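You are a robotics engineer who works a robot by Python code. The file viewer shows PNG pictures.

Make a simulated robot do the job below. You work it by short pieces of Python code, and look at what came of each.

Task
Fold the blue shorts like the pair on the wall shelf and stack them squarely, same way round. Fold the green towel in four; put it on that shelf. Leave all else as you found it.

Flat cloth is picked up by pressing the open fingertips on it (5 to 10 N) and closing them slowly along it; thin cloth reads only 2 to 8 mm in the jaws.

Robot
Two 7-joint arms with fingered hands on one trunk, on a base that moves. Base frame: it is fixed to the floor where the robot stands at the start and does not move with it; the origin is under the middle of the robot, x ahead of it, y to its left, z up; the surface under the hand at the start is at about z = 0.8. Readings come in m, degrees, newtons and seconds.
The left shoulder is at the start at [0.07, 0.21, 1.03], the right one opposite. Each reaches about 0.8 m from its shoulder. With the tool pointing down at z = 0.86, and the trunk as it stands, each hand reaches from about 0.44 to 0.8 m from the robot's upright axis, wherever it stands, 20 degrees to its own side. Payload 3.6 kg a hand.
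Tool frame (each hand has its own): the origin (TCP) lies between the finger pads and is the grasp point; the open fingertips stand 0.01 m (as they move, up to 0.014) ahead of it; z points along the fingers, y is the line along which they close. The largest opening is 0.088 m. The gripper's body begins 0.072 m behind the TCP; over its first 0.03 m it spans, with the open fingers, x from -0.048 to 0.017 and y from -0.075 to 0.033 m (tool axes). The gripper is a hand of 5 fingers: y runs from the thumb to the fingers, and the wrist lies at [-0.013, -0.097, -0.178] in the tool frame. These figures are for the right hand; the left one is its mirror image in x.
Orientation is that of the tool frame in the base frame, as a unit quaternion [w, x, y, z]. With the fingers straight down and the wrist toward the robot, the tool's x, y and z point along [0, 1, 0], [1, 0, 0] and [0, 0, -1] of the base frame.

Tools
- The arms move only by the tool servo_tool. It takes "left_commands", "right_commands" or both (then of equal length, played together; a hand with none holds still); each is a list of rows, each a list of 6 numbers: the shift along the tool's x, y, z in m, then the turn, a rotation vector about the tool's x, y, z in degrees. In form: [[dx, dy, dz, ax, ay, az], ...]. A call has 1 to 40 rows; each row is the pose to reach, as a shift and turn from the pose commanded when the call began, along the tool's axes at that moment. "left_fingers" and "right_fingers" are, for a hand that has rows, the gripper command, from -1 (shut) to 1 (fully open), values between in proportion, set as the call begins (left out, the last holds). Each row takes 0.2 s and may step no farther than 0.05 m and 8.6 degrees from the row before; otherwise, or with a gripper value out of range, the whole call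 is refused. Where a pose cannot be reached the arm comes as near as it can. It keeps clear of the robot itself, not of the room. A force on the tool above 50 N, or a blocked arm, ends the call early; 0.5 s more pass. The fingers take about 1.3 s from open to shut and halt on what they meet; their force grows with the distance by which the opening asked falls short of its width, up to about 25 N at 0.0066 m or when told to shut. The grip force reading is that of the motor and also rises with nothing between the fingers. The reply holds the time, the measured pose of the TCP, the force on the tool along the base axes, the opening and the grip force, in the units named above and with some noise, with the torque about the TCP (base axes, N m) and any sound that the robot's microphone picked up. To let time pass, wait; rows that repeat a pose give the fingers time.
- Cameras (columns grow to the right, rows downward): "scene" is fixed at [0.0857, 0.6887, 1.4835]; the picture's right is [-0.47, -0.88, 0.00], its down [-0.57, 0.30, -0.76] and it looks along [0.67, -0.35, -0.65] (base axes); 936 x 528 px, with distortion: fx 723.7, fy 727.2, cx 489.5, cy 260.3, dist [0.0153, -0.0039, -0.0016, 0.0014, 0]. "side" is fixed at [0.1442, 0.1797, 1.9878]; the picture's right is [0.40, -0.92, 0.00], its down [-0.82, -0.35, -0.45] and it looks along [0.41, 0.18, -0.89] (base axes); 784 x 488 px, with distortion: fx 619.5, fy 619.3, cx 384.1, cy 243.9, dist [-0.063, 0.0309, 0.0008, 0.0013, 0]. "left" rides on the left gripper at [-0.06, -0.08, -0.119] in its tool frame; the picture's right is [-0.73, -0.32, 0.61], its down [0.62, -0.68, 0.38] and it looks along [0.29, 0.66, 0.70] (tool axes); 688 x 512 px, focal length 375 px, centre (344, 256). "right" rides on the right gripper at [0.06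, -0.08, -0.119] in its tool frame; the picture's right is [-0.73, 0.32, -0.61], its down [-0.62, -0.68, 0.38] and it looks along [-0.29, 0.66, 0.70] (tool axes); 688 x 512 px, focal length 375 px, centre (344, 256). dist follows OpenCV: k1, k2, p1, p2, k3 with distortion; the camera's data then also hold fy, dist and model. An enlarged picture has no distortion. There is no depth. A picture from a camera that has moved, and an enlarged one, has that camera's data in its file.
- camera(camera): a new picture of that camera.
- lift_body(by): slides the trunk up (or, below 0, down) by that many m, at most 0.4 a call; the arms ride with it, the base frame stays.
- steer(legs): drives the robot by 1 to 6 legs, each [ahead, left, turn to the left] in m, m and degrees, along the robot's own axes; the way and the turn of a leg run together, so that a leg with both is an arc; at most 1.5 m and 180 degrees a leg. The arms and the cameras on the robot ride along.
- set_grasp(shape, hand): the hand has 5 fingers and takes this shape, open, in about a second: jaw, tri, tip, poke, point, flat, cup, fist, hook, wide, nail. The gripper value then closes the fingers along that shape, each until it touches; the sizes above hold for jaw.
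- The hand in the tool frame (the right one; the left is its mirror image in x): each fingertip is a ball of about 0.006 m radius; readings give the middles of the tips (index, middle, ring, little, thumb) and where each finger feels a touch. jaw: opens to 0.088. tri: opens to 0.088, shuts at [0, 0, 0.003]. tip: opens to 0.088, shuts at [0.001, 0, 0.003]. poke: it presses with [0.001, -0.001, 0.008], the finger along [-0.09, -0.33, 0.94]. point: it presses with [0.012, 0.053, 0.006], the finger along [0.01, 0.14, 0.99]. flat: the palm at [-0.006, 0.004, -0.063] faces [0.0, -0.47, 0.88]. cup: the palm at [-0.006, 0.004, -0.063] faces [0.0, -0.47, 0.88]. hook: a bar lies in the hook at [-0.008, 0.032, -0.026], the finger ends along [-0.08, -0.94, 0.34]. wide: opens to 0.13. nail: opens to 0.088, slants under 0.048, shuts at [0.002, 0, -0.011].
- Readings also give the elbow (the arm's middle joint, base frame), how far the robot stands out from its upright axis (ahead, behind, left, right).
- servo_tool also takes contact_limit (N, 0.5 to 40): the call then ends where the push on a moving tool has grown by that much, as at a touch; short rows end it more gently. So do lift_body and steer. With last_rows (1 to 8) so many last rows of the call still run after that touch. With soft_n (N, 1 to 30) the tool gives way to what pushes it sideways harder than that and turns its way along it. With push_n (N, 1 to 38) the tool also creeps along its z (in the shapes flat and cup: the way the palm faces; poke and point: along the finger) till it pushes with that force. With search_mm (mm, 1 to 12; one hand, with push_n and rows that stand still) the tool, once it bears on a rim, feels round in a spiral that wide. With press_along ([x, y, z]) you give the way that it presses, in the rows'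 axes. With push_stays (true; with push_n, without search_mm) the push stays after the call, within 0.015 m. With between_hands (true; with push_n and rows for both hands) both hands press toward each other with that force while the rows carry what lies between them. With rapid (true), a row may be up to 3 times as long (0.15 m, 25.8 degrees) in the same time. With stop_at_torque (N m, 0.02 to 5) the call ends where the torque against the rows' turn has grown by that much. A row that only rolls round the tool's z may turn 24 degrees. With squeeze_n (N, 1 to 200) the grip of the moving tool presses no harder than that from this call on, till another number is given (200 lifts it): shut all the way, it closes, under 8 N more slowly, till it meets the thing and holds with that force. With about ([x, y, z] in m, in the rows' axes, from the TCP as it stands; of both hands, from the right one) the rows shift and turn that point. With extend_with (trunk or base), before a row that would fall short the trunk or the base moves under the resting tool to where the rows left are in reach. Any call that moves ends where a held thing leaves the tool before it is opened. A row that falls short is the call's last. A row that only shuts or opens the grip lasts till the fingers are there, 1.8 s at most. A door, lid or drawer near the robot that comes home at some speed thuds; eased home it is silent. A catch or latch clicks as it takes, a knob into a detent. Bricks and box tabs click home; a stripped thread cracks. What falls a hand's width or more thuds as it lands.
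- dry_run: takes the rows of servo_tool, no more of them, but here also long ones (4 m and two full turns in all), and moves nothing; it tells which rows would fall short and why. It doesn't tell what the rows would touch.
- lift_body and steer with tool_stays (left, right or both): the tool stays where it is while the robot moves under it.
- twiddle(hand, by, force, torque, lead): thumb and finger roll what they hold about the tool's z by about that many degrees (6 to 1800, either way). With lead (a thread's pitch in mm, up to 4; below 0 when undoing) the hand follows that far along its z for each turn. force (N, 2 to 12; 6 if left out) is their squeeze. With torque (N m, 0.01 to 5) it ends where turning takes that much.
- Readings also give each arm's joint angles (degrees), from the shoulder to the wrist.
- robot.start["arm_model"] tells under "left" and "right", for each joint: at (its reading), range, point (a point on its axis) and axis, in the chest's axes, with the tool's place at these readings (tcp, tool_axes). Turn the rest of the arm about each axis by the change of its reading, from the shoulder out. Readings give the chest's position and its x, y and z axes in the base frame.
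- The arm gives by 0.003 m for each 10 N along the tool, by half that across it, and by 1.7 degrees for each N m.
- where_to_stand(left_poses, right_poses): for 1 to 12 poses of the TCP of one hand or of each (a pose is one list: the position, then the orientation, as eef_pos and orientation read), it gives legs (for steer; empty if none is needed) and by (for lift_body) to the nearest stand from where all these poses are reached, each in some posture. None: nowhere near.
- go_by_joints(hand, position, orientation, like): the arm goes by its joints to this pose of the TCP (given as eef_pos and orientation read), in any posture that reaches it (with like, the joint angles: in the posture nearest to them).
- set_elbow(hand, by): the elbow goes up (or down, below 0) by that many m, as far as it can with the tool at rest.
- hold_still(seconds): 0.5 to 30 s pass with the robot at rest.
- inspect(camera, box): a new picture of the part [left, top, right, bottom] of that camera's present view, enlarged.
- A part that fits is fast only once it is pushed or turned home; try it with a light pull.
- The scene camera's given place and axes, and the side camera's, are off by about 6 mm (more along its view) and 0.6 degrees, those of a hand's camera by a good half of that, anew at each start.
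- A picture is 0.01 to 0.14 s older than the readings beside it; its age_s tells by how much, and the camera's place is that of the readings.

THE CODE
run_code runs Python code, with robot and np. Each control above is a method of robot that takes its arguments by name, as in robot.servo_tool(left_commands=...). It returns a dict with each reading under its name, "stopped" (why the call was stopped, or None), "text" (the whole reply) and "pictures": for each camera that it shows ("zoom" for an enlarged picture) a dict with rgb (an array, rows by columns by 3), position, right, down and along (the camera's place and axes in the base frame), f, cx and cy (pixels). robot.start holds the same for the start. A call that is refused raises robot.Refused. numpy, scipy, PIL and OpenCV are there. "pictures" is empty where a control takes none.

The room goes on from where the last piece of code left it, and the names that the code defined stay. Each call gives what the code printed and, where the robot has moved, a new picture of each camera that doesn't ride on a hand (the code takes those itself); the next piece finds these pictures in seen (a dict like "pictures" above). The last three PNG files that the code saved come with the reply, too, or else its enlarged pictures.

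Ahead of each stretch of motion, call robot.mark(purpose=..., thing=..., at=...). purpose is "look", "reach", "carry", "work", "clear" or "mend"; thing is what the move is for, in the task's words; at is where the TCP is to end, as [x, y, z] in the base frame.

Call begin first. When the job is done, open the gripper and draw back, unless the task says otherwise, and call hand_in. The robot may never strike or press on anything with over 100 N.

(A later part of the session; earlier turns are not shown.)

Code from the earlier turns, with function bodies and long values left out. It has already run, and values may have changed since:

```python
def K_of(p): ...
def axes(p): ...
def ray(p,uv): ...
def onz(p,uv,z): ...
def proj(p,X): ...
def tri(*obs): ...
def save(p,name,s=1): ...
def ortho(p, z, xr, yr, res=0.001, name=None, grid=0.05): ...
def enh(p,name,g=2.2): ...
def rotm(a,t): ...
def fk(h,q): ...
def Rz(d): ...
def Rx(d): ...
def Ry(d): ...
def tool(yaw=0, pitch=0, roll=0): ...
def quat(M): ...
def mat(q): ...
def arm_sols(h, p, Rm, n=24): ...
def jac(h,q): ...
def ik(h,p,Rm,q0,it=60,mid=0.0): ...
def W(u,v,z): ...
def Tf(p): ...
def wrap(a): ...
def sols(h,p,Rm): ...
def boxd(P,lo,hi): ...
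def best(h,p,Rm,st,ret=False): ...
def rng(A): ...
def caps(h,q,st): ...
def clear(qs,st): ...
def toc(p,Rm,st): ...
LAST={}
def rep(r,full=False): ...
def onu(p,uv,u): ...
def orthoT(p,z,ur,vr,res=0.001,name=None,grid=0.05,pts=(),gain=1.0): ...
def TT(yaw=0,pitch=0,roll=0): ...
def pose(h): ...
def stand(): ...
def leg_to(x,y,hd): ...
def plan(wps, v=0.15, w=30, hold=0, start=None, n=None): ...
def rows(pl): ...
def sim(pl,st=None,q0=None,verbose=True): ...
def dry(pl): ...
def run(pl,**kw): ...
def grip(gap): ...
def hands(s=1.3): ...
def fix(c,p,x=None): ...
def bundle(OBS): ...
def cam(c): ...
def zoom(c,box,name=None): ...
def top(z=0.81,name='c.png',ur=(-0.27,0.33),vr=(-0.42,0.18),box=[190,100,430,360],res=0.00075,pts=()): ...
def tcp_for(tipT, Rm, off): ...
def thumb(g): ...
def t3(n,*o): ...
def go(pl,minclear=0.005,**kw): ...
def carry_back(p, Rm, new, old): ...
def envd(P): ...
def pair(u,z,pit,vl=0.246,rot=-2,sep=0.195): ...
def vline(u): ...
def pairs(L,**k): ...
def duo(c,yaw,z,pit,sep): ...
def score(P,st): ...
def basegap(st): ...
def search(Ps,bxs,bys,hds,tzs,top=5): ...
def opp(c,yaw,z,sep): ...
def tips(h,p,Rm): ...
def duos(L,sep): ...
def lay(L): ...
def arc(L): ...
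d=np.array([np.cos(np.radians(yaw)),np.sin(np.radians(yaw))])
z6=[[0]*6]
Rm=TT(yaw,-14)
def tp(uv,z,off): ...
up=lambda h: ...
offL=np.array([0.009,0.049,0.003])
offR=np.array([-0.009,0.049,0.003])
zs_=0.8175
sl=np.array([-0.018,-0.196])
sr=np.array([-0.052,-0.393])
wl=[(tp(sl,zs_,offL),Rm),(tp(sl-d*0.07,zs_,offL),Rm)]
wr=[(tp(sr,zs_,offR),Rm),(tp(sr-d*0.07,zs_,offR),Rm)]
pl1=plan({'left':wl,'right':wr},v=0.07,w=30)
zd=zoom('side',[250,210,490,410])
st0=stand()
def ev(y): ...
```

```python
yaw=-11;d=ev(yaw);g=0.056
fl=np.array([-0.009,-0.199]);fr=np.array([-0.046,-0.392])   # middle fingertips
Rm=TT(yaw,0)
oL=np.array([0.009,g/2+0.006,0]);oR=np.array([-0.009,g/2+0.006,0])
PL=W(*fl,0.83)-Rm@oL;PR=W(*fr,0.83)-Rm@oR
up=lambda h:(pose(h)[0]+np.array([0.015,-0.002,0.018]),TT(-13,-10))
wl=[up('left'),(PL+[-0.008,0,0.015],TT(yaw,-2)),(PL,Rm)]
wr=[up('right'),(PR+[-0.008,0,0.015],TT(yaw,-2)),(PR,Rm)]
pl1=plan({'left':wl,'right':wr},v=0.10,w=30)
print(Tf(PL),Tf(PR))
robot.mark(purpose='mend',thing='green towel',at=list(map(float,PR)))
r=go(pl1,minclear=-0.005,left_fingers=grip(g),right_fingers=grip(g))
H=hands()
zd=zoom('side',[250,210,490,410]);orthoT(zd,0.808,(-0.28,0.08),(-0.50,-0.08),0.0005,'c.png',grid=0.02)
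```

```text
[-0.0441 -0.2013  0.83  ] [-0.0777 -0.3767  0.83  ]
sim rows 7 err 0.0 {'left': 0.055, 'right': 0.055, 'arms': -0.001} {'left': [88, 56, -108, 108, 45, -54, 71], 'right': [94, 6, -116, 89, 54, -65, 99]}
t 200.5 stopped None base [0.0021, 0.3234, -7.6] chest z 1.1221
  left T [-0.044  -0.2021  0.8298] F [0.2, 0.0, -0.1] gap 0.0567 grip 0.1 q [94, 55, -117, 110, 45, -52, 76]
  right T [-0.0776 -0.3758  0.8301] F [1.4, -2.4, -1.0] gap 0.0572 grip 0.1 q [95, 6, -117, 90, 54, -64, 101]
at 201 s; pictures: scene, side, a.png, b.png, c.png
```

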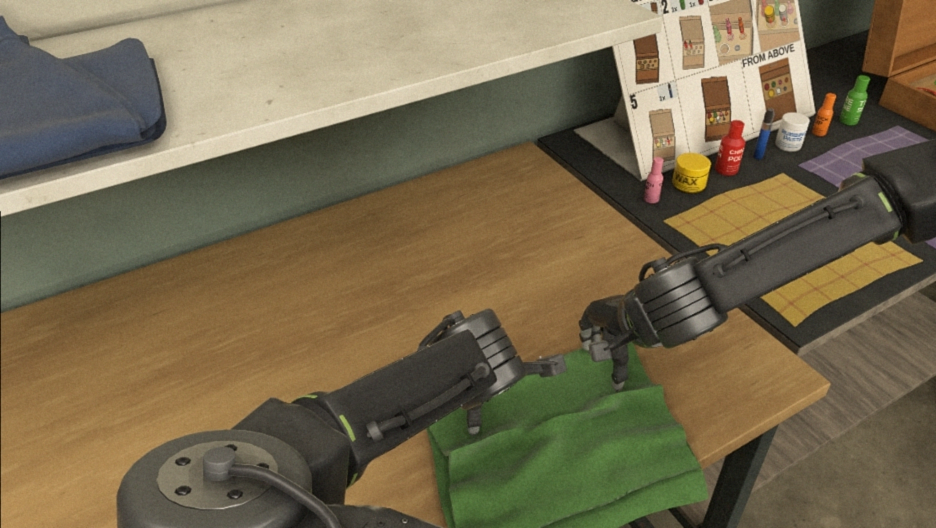

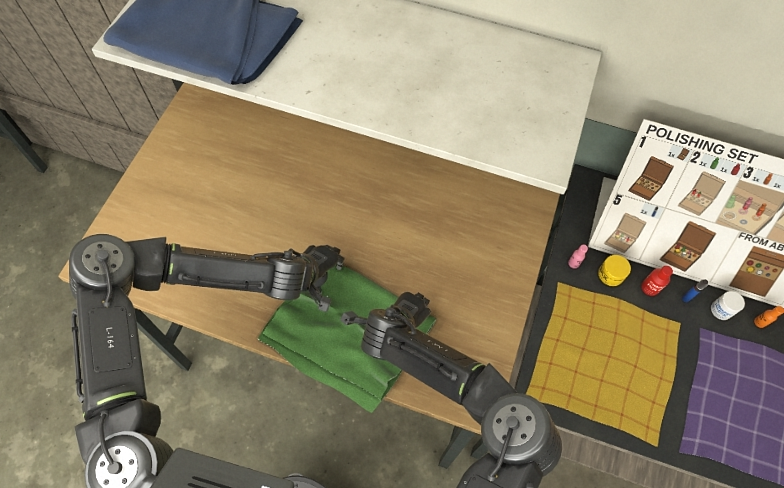

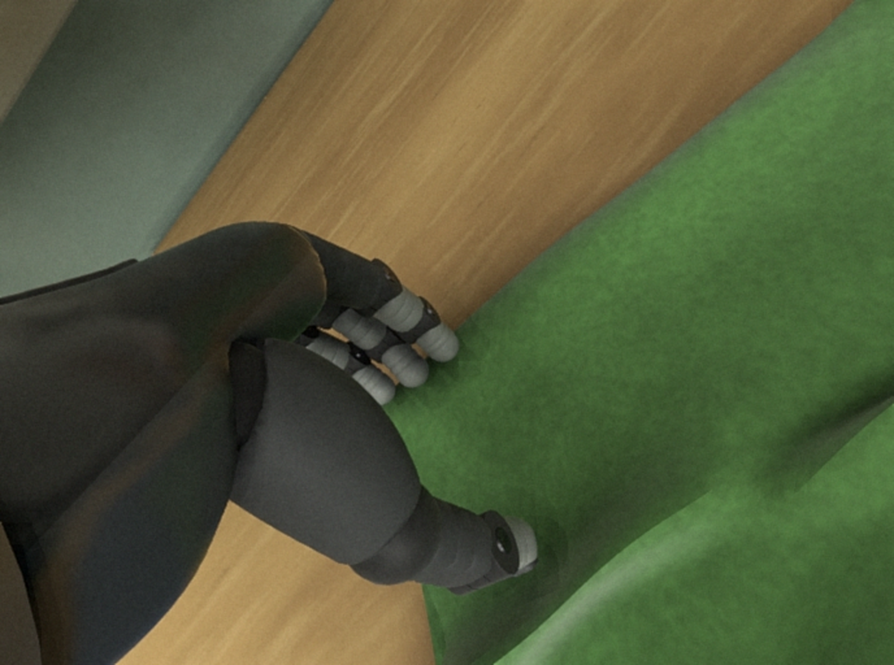

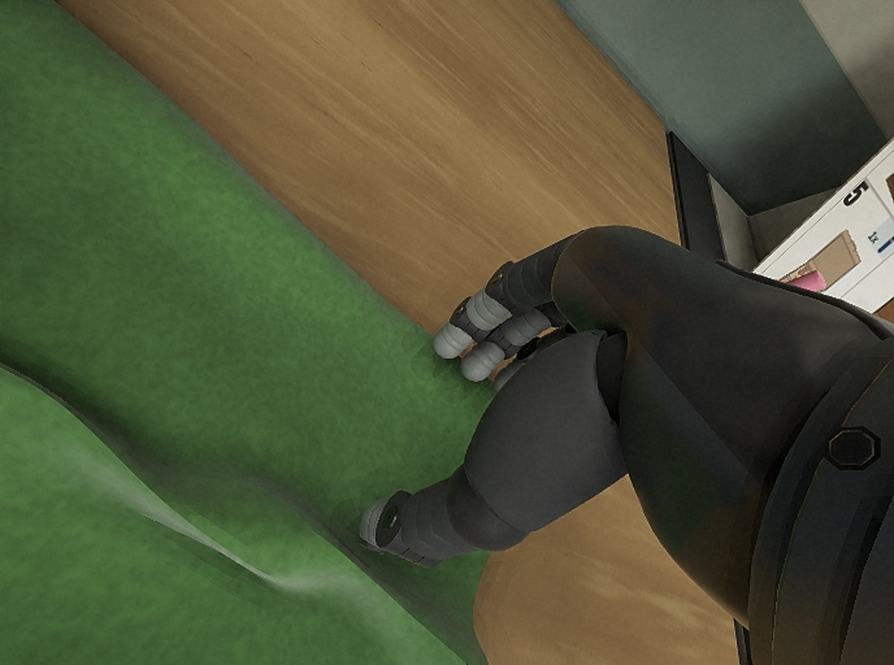

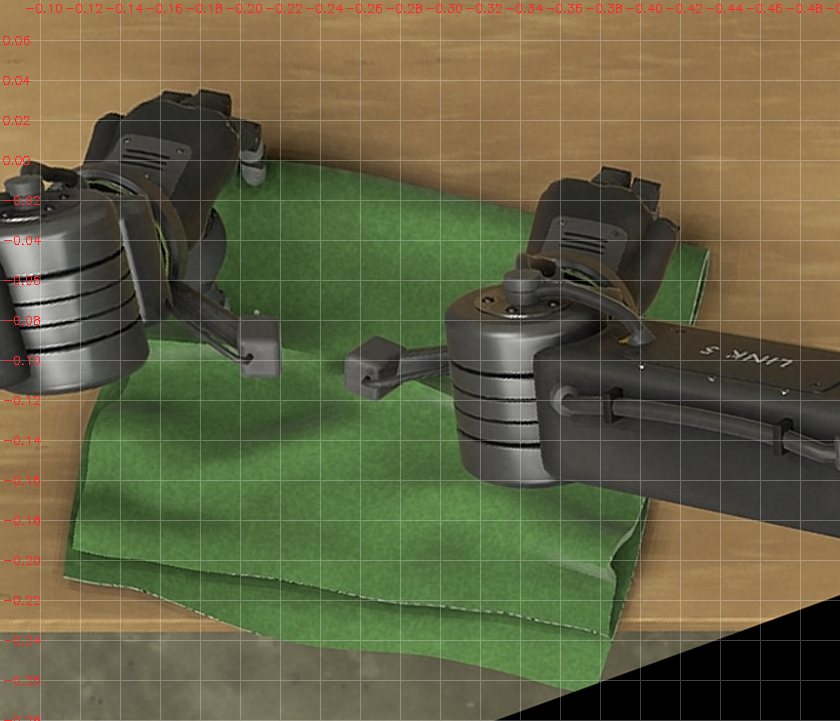

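```python
robot.mark(purpose='mend',thing='green towel',at=list(map(float,PR-[0,0,0.017])))
r=robot.servo_tool(left_commands=[[0,0,0.006,0,0,0],[0,0,0.011,0,0,0]]+[[0,0,0.011,0,0,0]]*4,right_commands=[[0,-0.001,0.006,0,0,0],[0,-0.002,0.011,0,0,0]]+[[0,-0.002,0.011,0,0,0]]*4,push_n=7);rep(r)
H=hands()
```

```text
t 202.3 stopped None base [0.0021, 0.3234, -7.6] chest z 1.1221
  left T [-0.0444 -0.2018  0.8162] F [-0.5, -0.3, 6.0] gap 0.0538 grip 0.1 q [92, 54, -117, 109, 42, -51, 78]
  right T [-0.0796 -0.3762  0.8147] F [2.2, -3.3, 8.4] gap 0.055 grip 0.1 q [93, 6, -118, 89, 52, -64, 102]
at 202 s; pictures: scene, side, a.png, b.png
```

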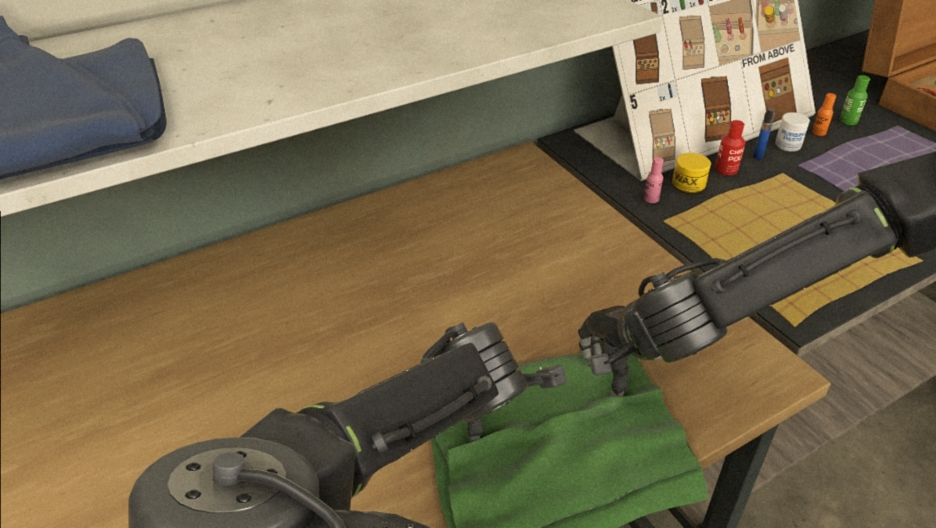

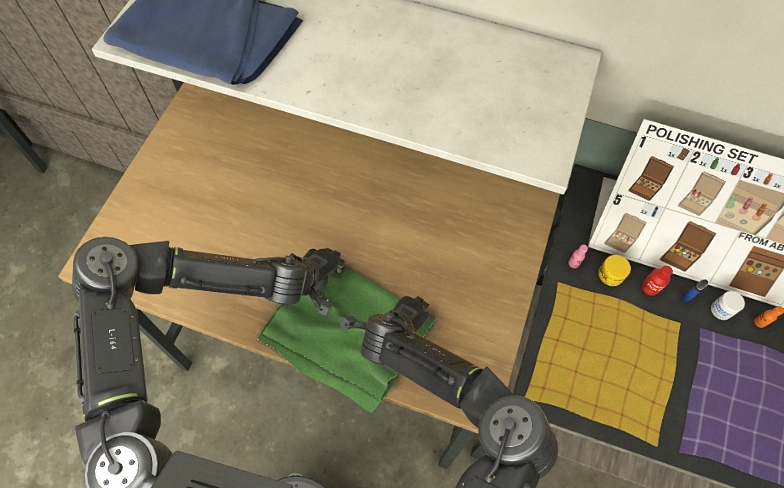

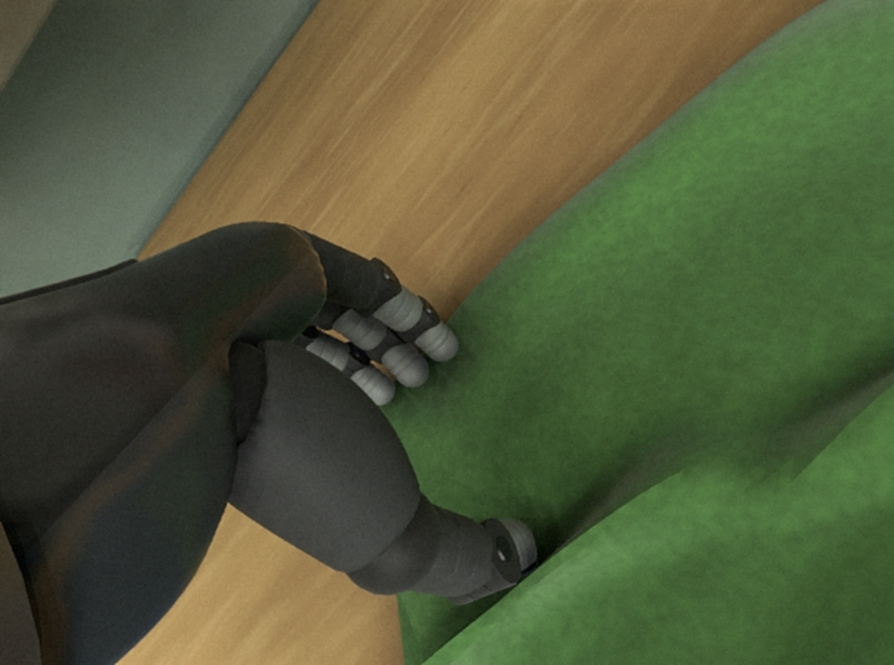

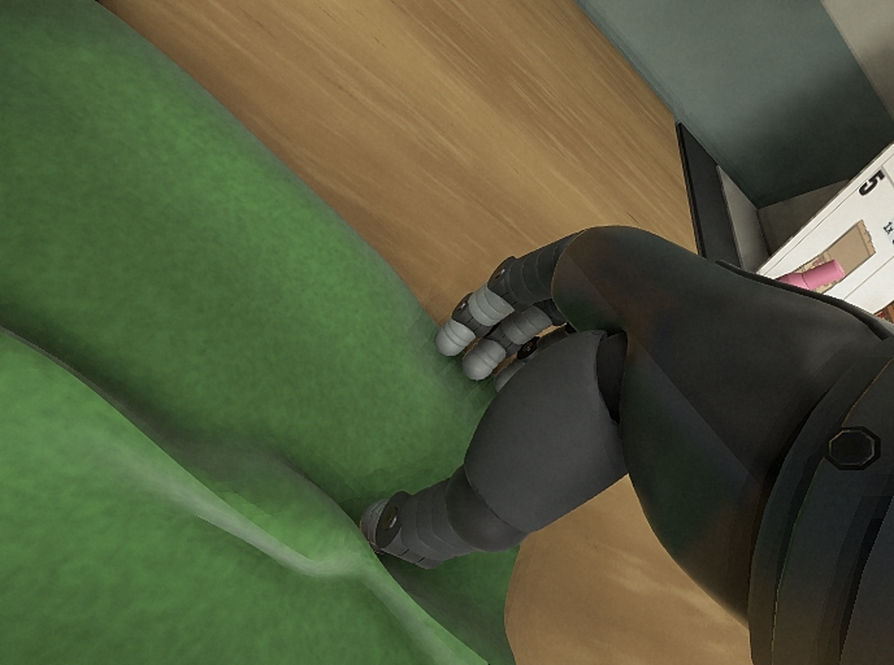

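```python
r=robot.servo_tool(left_commands=z6*10,right_commands=z6*10,push_n=7,left_fingers=-1,right_fingers=-1);rep(r)
H=hands()
```

```text
t 204.9 stopped None base [0.0022, 0.3234, -7.6] chest z 1.1221
  left T [-0.044  -0.2024  0.8167] F [2.1, -1.3, 7.2] gap 0.0035 grip 9.5 q [92, 54, -116, 109, 43, -51, 77]
  right T [-0.0791 -0.376   0.8149] F [3.6, -3.5, 6.9] gap 0.0159 grip 8.1 q [93, 6, -118, 89, 52, -64, 101]
at 206 s; pictures: scene, side, a.png, b.png
```

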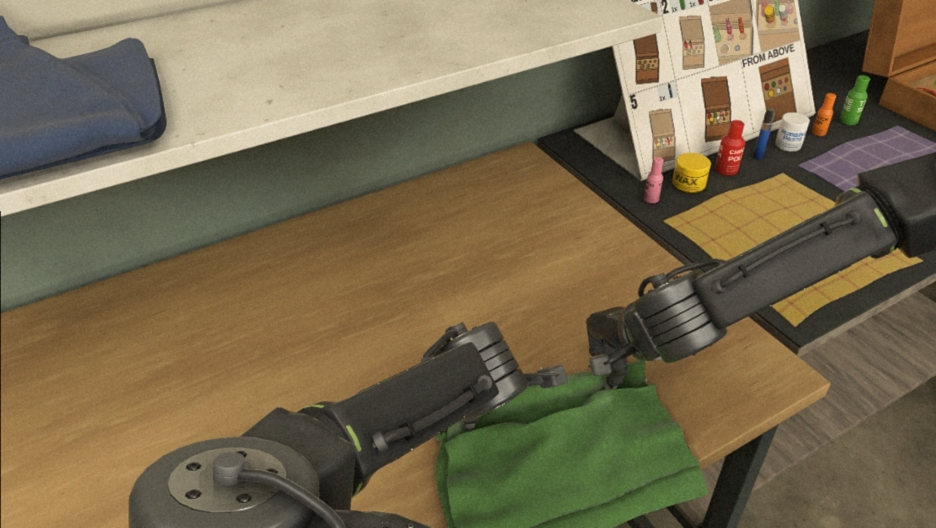

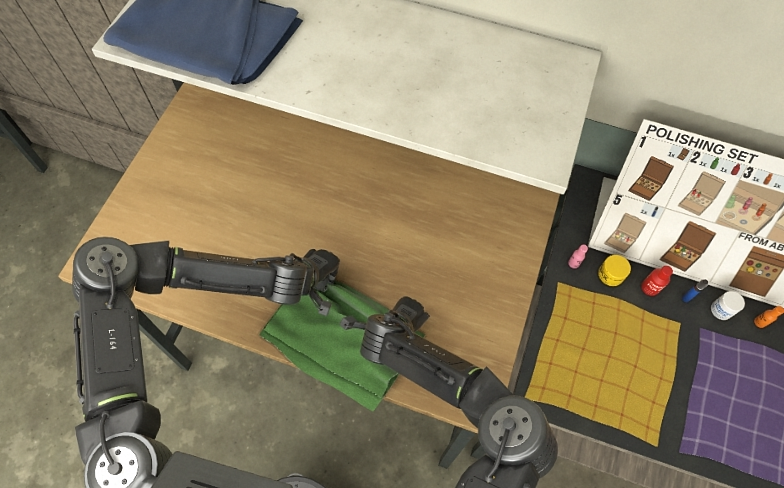

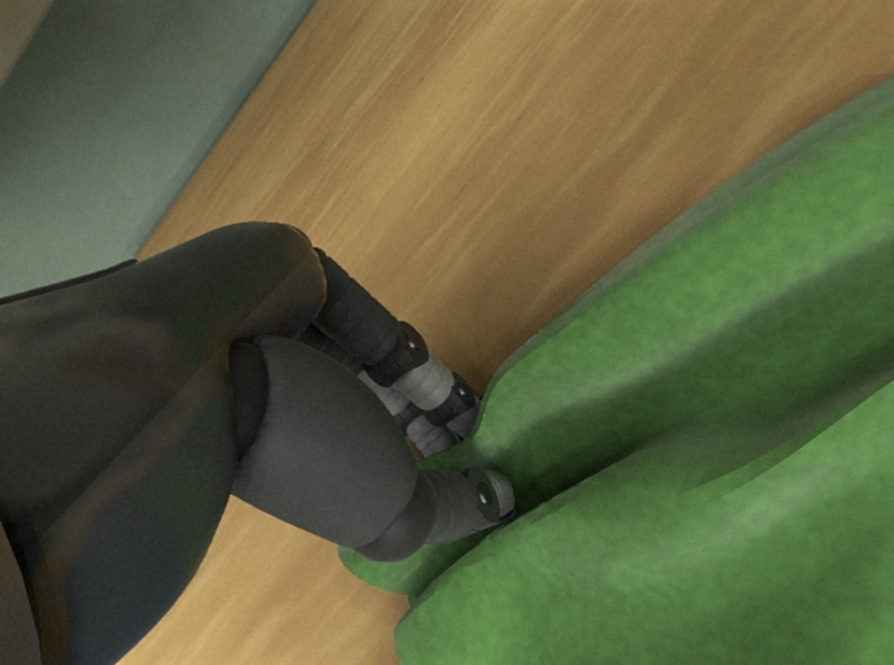

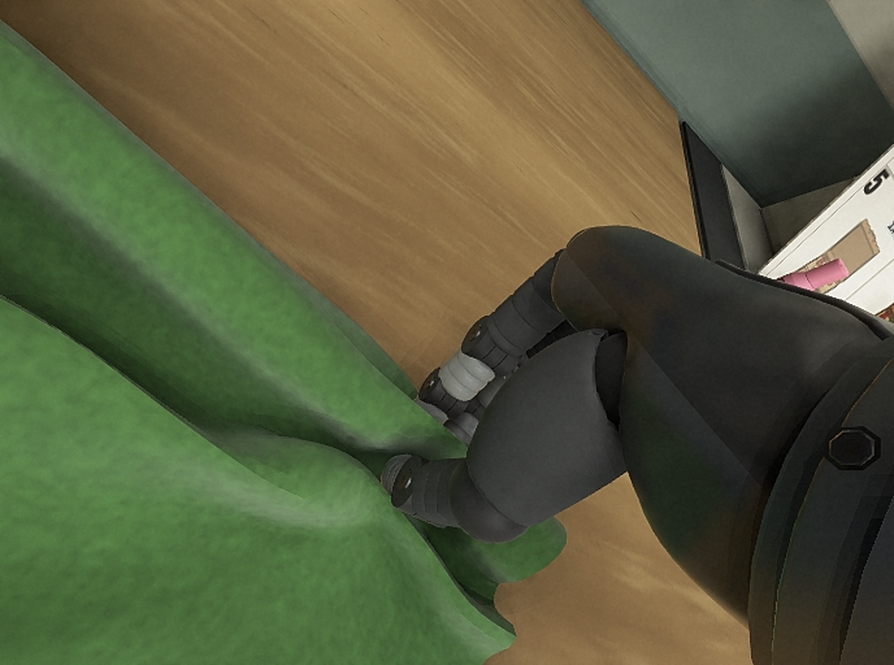

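```python
cL,cR=Tf(pose('left')[0]),Tf(pose('right')[0])
c0=(cL+cR)[:2]/2;sep=np.linalg.norm((cL-cR)[:2]);print(c0,sep)
ry=-50;cen=np.array([-0.022,-0.325]);e=ev(ry)
def dd(L,sep):
    Ps=[duo(np.array(c),y,z,p,sep) for c,y,z,p in L]
    return {h:[P[h] for P in Ps] for h in ('left','right')}
wp=dd([(c0,-13,0.87,-3),(c0+[-0.008,0.012],-28,0.95,-8),(cen-0.09*e,ry,1.0,-10)],sep)
pl=plan(wp,v=0.15,w=30)
sim(pl);print(dry(pl)['text'][:600])
```

```text
[-0.0615 -0.2892] 0.17713060153457388
sim rows 10 err 0.0 {'left': 0.056, 'right': 0.054, 'arms': -0.004} {'left': [103, 51, -97, 86, 101, -67, -5], 'right': [126, -10, -117, 83, 108, -80, 122]}
dry: every row is in reach
left fingertips at the last pose, as now bent (base frame): [[0.601, 0.478, 0.993], [0.611, 0.489, 0.994], [0.62, 0.499, 0.996], [0.632, 0.505, 1.006], [0.594, 0.493, 0.996]]
right fingertips at the last pose, as now bent (base frame): [[0.476, 0.368, 0.997], [0.466, 0.357, 0.995], [0.457, 0.347, 0.997], [0.472, 0.312, 1.001], [0.463, 0.376, 0.998]]
every row is in reach
left fingertips at the last pose, as now bent (base frame): [[0.601, 0.478, 0.993], [0.611, 0.489, 0.994], [0.62, 0.499, 0.996], [0.632, 0.505, 1.006], [0.594, 0.493, 0.996]]
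right fingertips at the last pose, as now bent (base frame): [[0.476, 0.368, 0.997], [0.466, 0.357, 0.995], [0.457, 0.347, 0.997], [0.472, 0.312, 1.001], [0.463, 0.376, 0.998]]
at 206 s; pictures: scene, side
```

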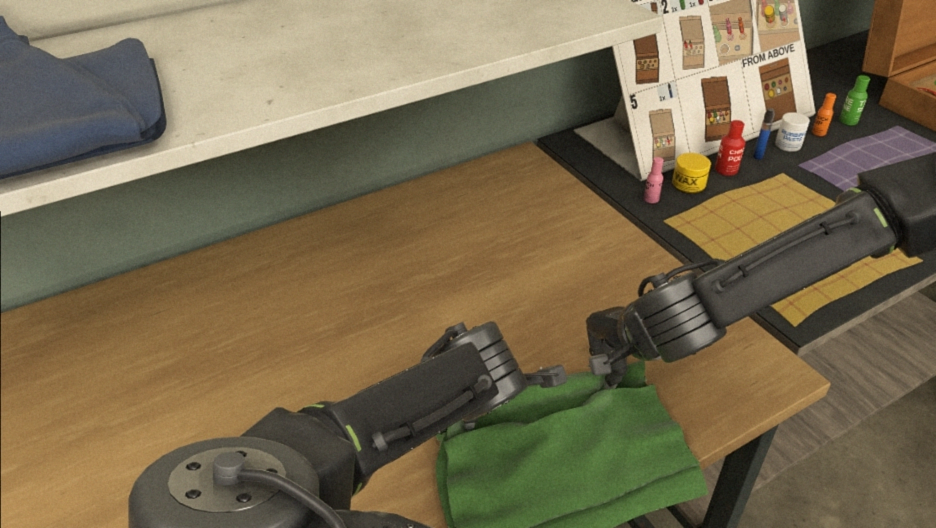

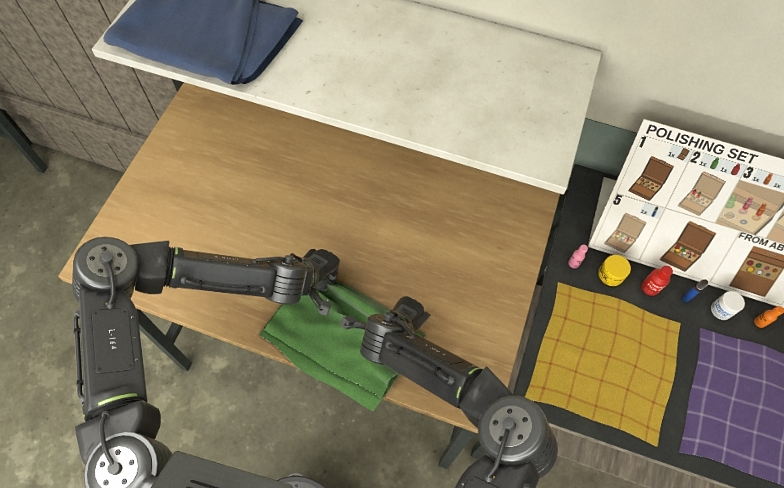

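```python
robot.mark(purpose='mend',thing='green towel',at=list(map(float,wp['right'][-1][0])))
r=go(pl,minclear=-0.007)
H=hands()
zs=zoom('scene',[380,200,760,500],'c.png')
```

```text
sim rows 10 err 0.0 {'left': 0.056, 'right': 0.054, 'arms': -0.004} {'left': [103, 51, -97, 86, 101, -67, -5], 'right': [126, -10, -117, 83, 108, -80, 122]}
t 208.7 stopped None base [0.0021, 0.3234, -7.6] chest z 1.1221
  left T [-0.0121 -0.1984  0.9962] F [0.9, 0.4, -0.7] gap 0.0 grip 25.6 q [108, 52, -104, 89, 102, -63, -3]
  right T [-0.1487 -0.3128  0.9966] F [2.1, -3.4, -2.3] gap 0.0 grip 25.0 q [126, -9, -116, 86, 107, -81, 124]
at 210 s; pictures: scene, side, a.png, b.png, c.png
```

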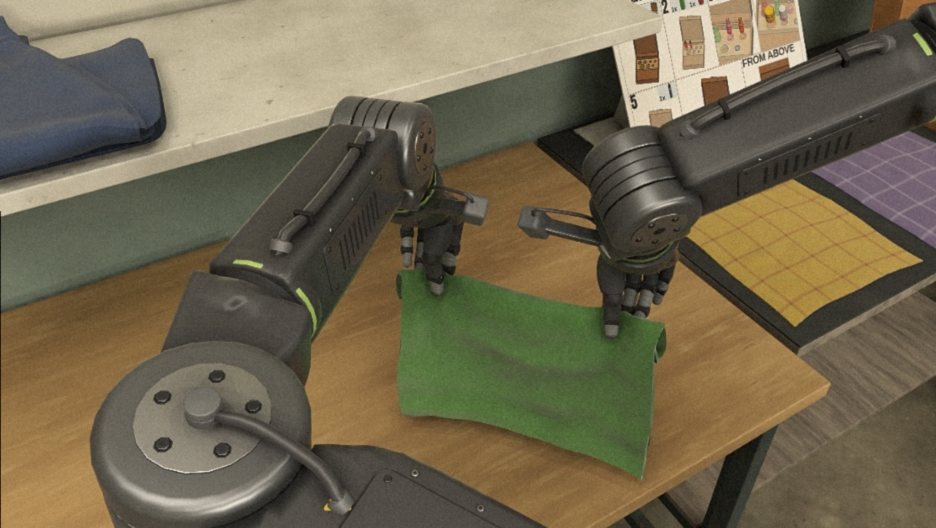

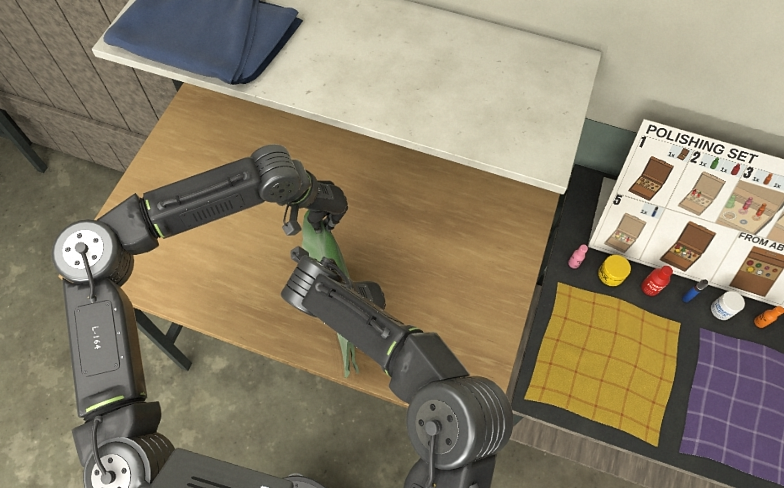

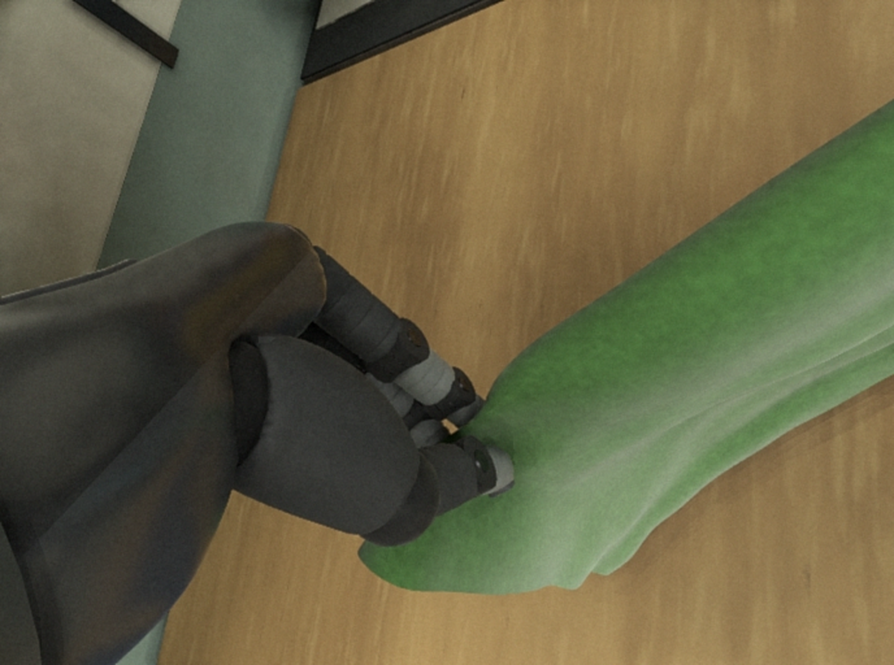

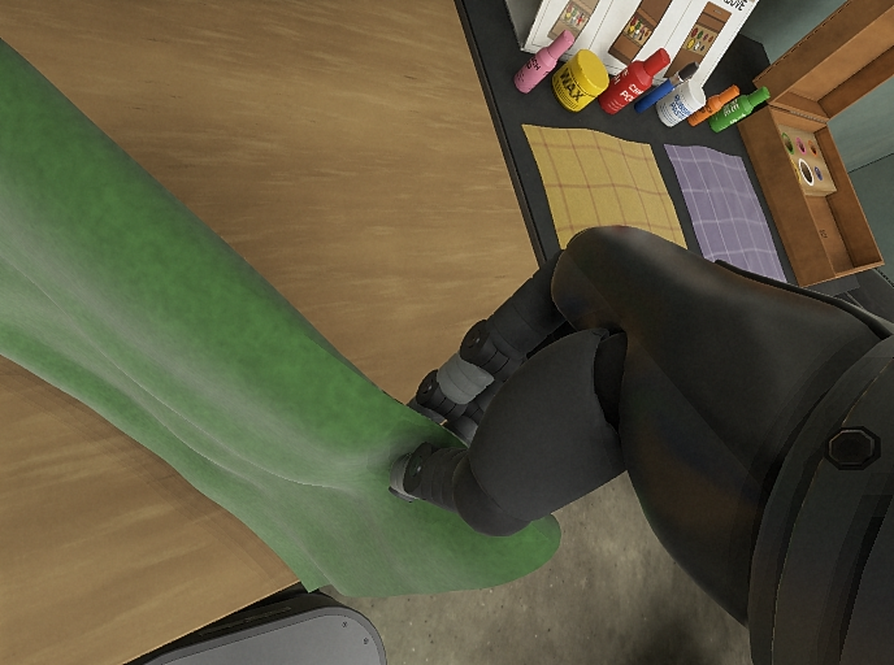

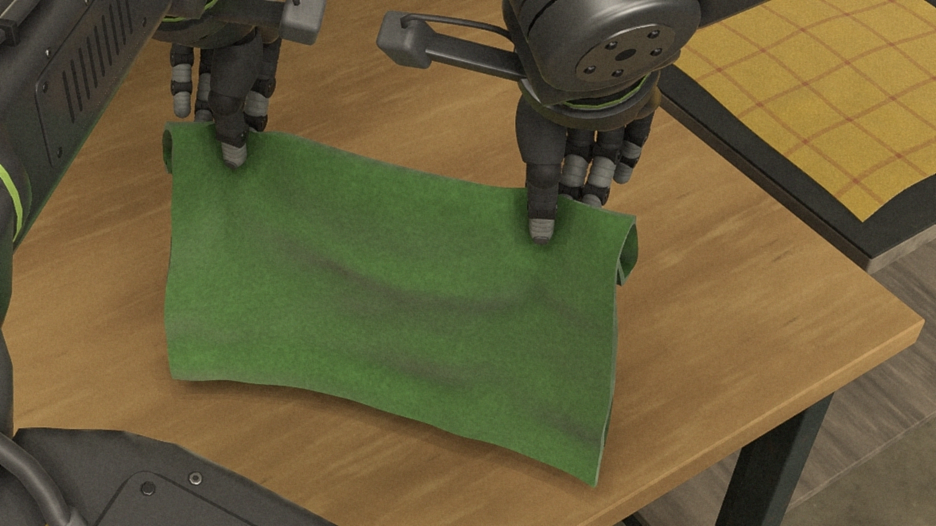

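```python
cL,cR=Tf(pose('left')[0]),Tf(pose('right')[0])
c0=(cL+cR)[:2]/2;sep=np.linalg.norm((cL-cR)[:2]);print(c0,sep)
wp=dd([(c0+0.03*e,ry,0.972,-12),(c0+0.09*e,ry,0.922,-14),(c0+0.145*e,ry,0.862,-12),(c0+0.168*e,ry,0.828,-6)],sep+0.002)
pl=plan(wp,v=0.12,w=30)
robot.mark(purpose='mend',thing='green towel',at=list(map(float,wp['right'][-1][0])))
r=go(pl,minclear=-0.007)
H=hands()
zs=zoom('scene',[380,200,760,500],'c.png')
```

```text
[-0.0804 -0.2556] 0.17814387443861213
sim rows 11 err 0.0 {'left': 0.012, 'right': 0.054, 'arms': -0.002} {'left': [79, 10, -89, 24, 103, -53, -32], 'right': [98, -2, -127, 68, 82, -69, 114]}
t 214.3 stopped None base [0.0021, 0.3234, -7.6] chest z 1.1216
  left T [ 0.0948 -0.3267  0.8276] F [0.2, 0.6, 0.8] gap 0.0 grip 24.8 q [82, 15, -97, 36, 106, -49, -24]
  right T [-0.0417 -0.4417  0.8287] F [1.8, -3.7, -1.1] gap 0.0 grip 24.9 q [100, -1, -127, 71, 82, -69, 115]
at 214 s; pictures: scene, side, a.png, b.png, c.png
```

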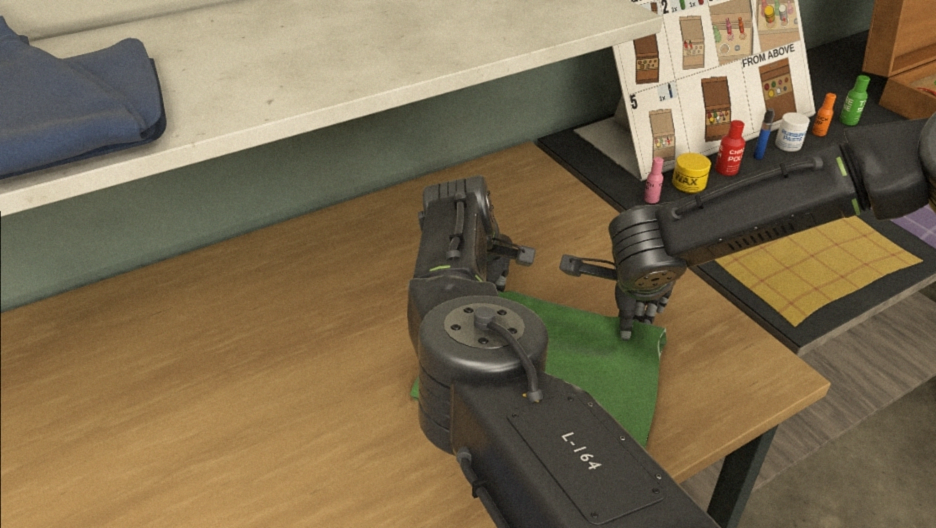

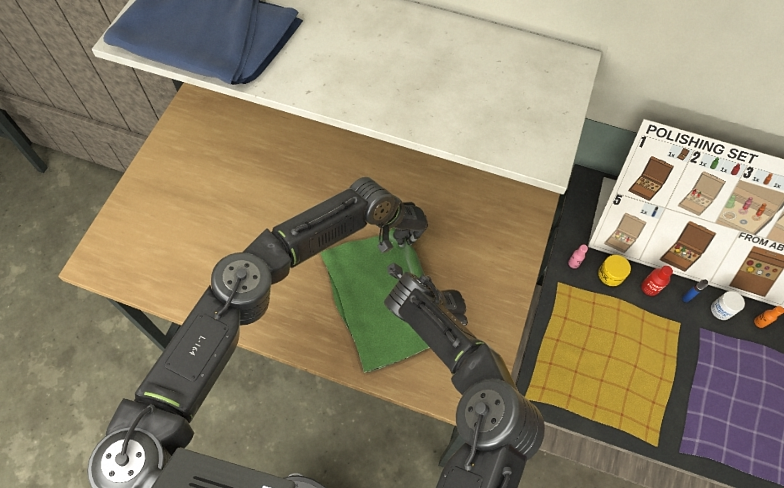

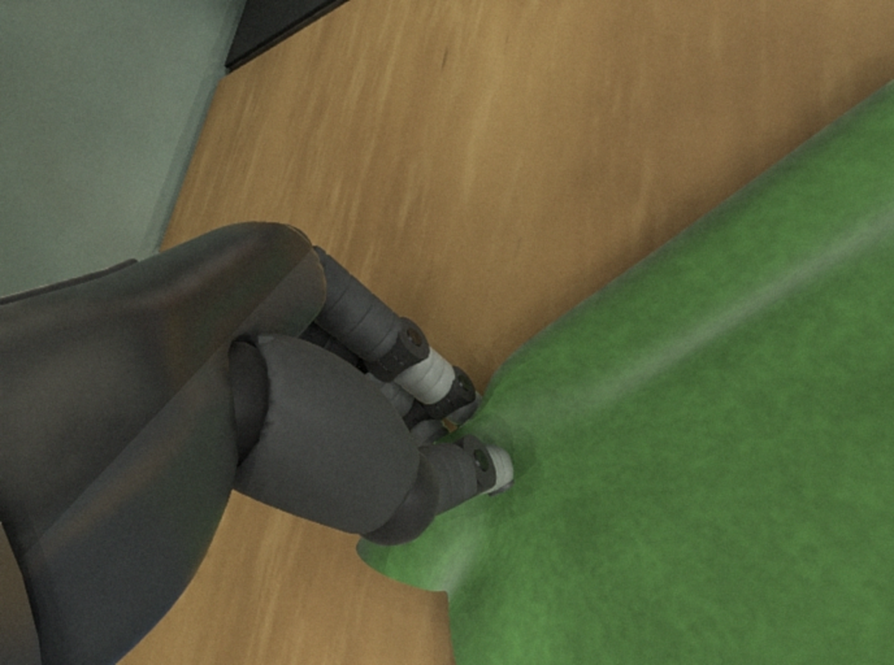

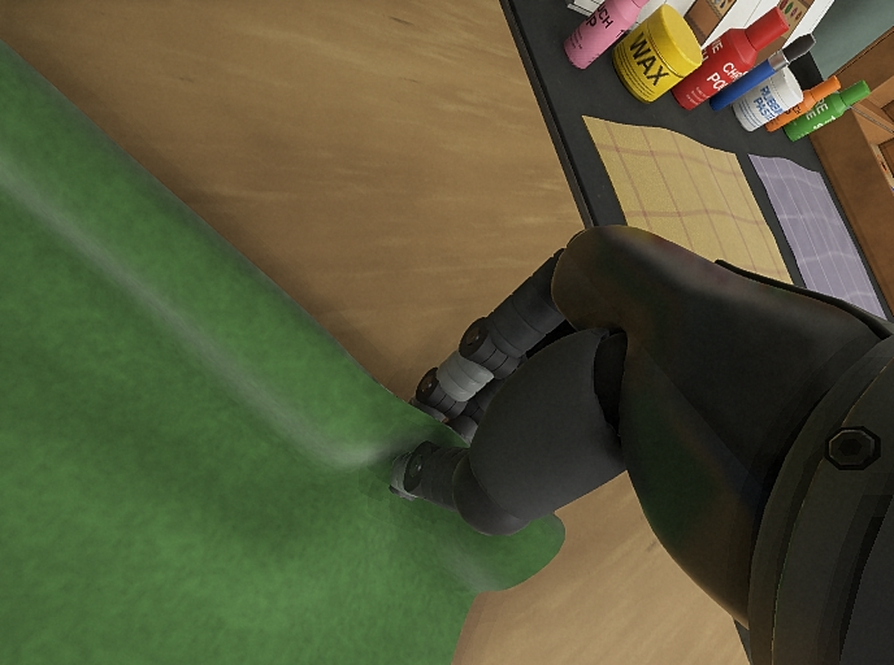

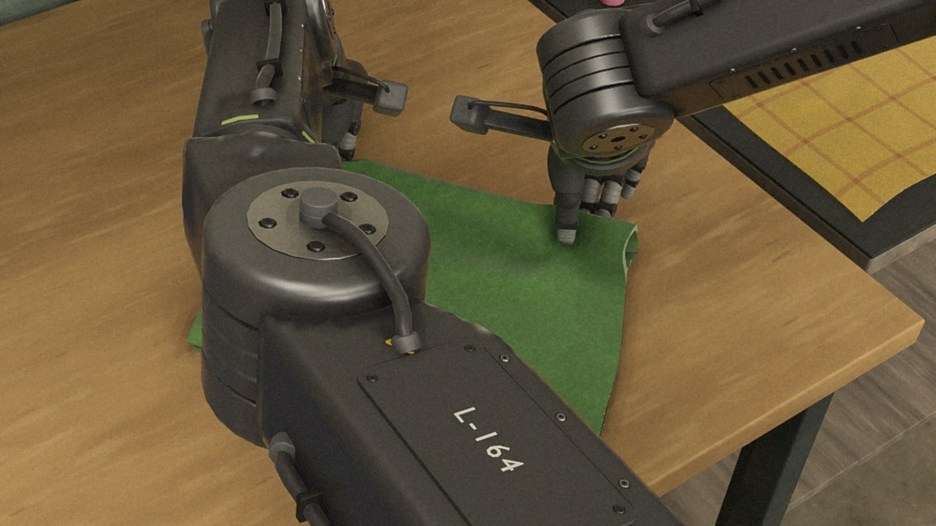

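```python
zd=zoom('side',[290,200,510,400]);orthoT(zd,0.808,(-0.24,0.2),(-0.55,-0.1),0.0005,'c.png',grid=0.02)
zs=zoom('scene',[610,300,710,380],'a.png')
```

```text
at 214 s; pictures: c.png, a.png
```

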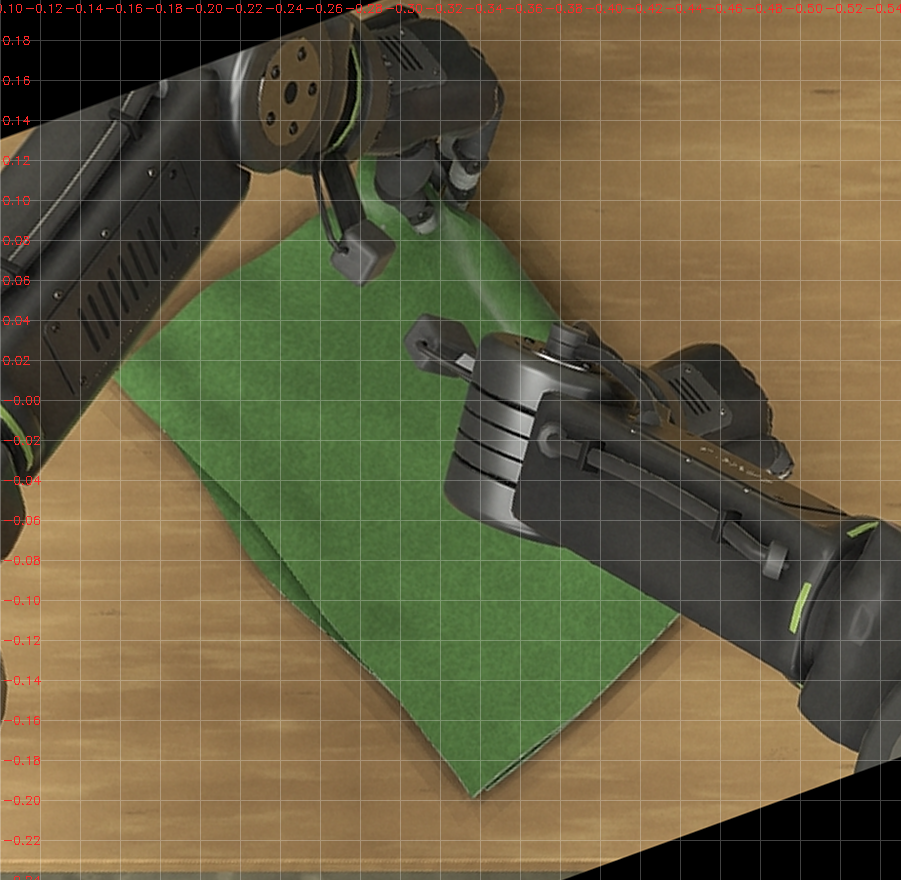

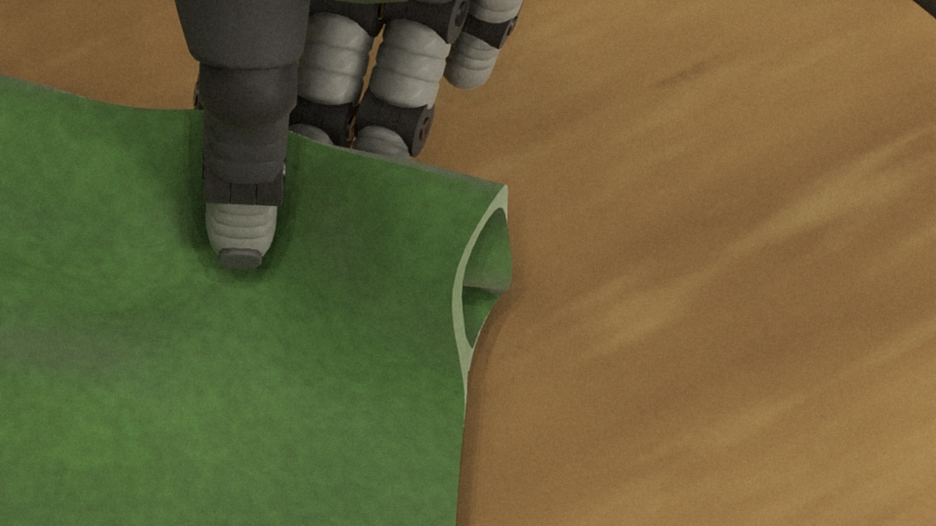

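```python
robot.mark(purpose='clear',thing='green towel',at=list(map(float,pose('right')[0]+[0.005,-0.006,0.006])))
L=[[0,0.002*(i+1),-0.0012*(i+1),0,0,0] for i in range(5)]
r=robot.servo_tool(left_commands=L,right_commands=L,left_fingers=grip(0.078),right_fingers=grip(0.078));rep(r)
H=hands()
zs=zoom('scene',[560,270,760,420],'c.png')
```

```text
t 216.7 stopped None base [0.0021, 0.3234, -7.6] chest z 1.1216
  left T [ 0.1023 -0.3345  0.8322] F [0.6, 0.8, -0.2] gap 0.077 grip 0.0 q [82, 10, -95, 27, 107, -52, -29]
  right T [-0.0345 -0.449   0.8326] F [1.6, -3.7, -1.4] gap 0.079 grip 0.0 q [100, 0, -127, 69, 82, -69, 113]
at 217 s; pictures: scene, side, a.png, b.png, c.png
```

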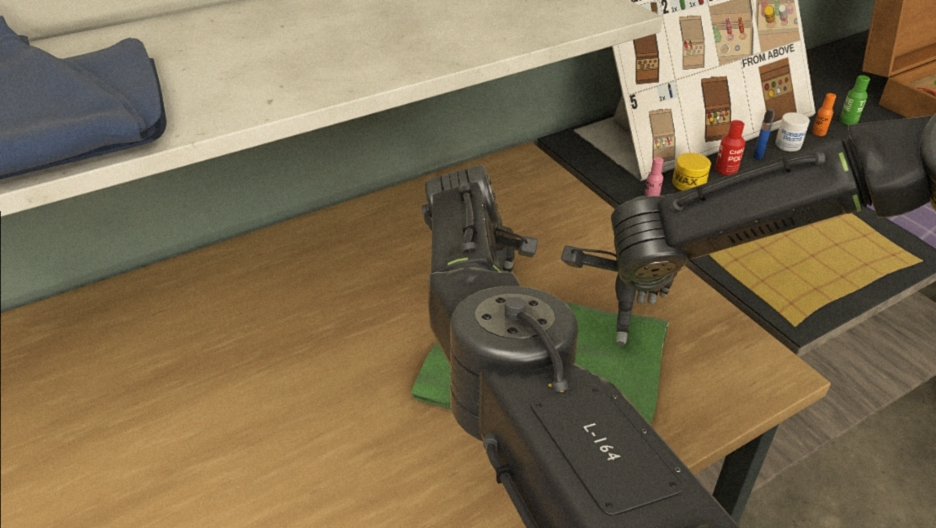

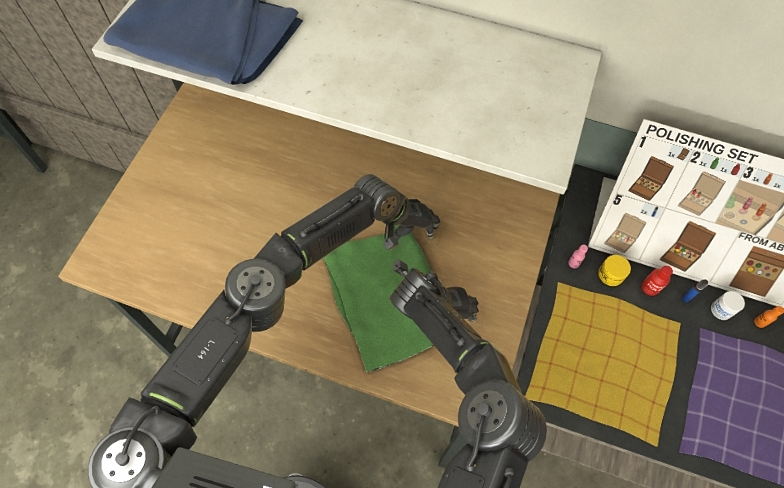

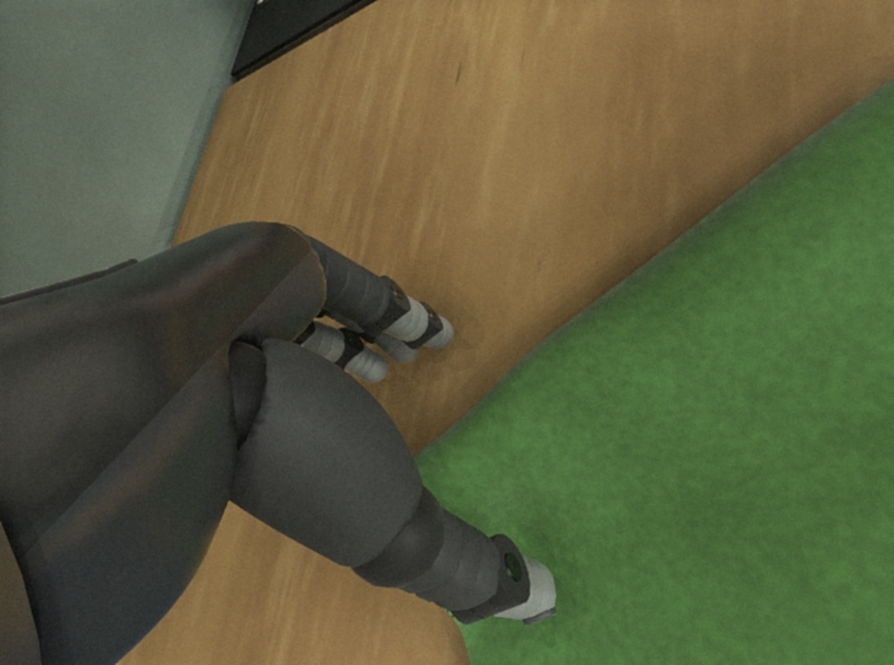

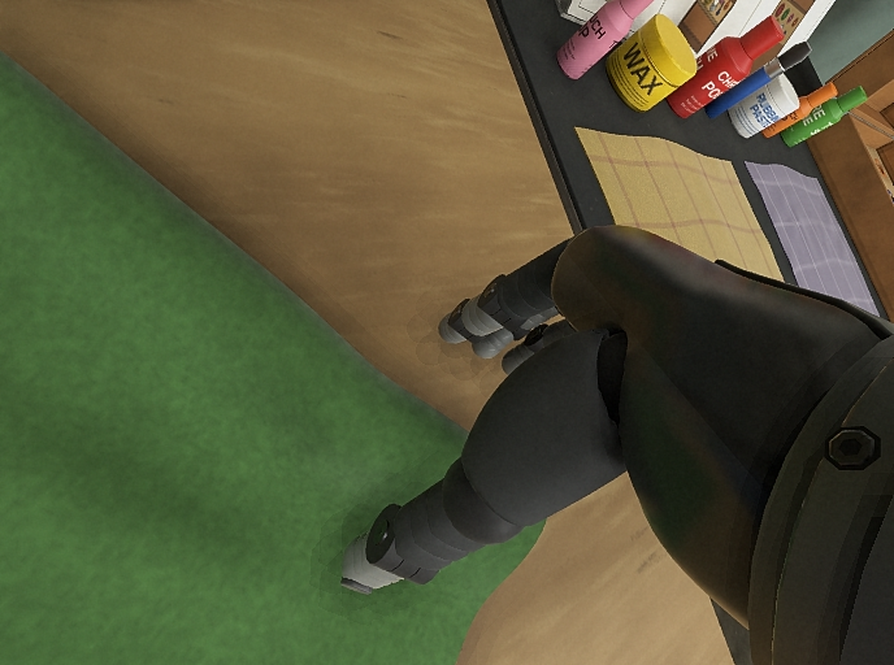

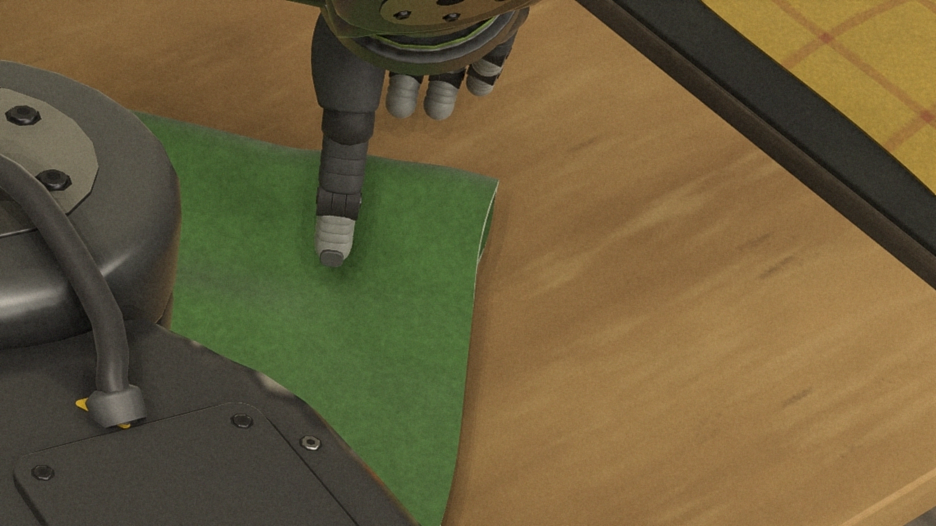

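```python
zd=zoom('side',[290,200,510,400]);orthoT(zd,0.808,(-0.24,0.2),(-0.55,-0.1),0.0005,'c.png',grid=0.02)
sc=zoom('scene',[380,230,720,480]);orthoT(sc,0.812,(-0.24,0.2),(-0.55,-0.1),0.0005,'a.png',grid=0.02)
pl_=cam('left');orthoT(pl_,0.815,(-0.04,0.2),(-0.45,-0.2),0.0004,'b.png',grid=0.02)
```

```text
at 217 s; pictures: c.png, a.png, b.png
```

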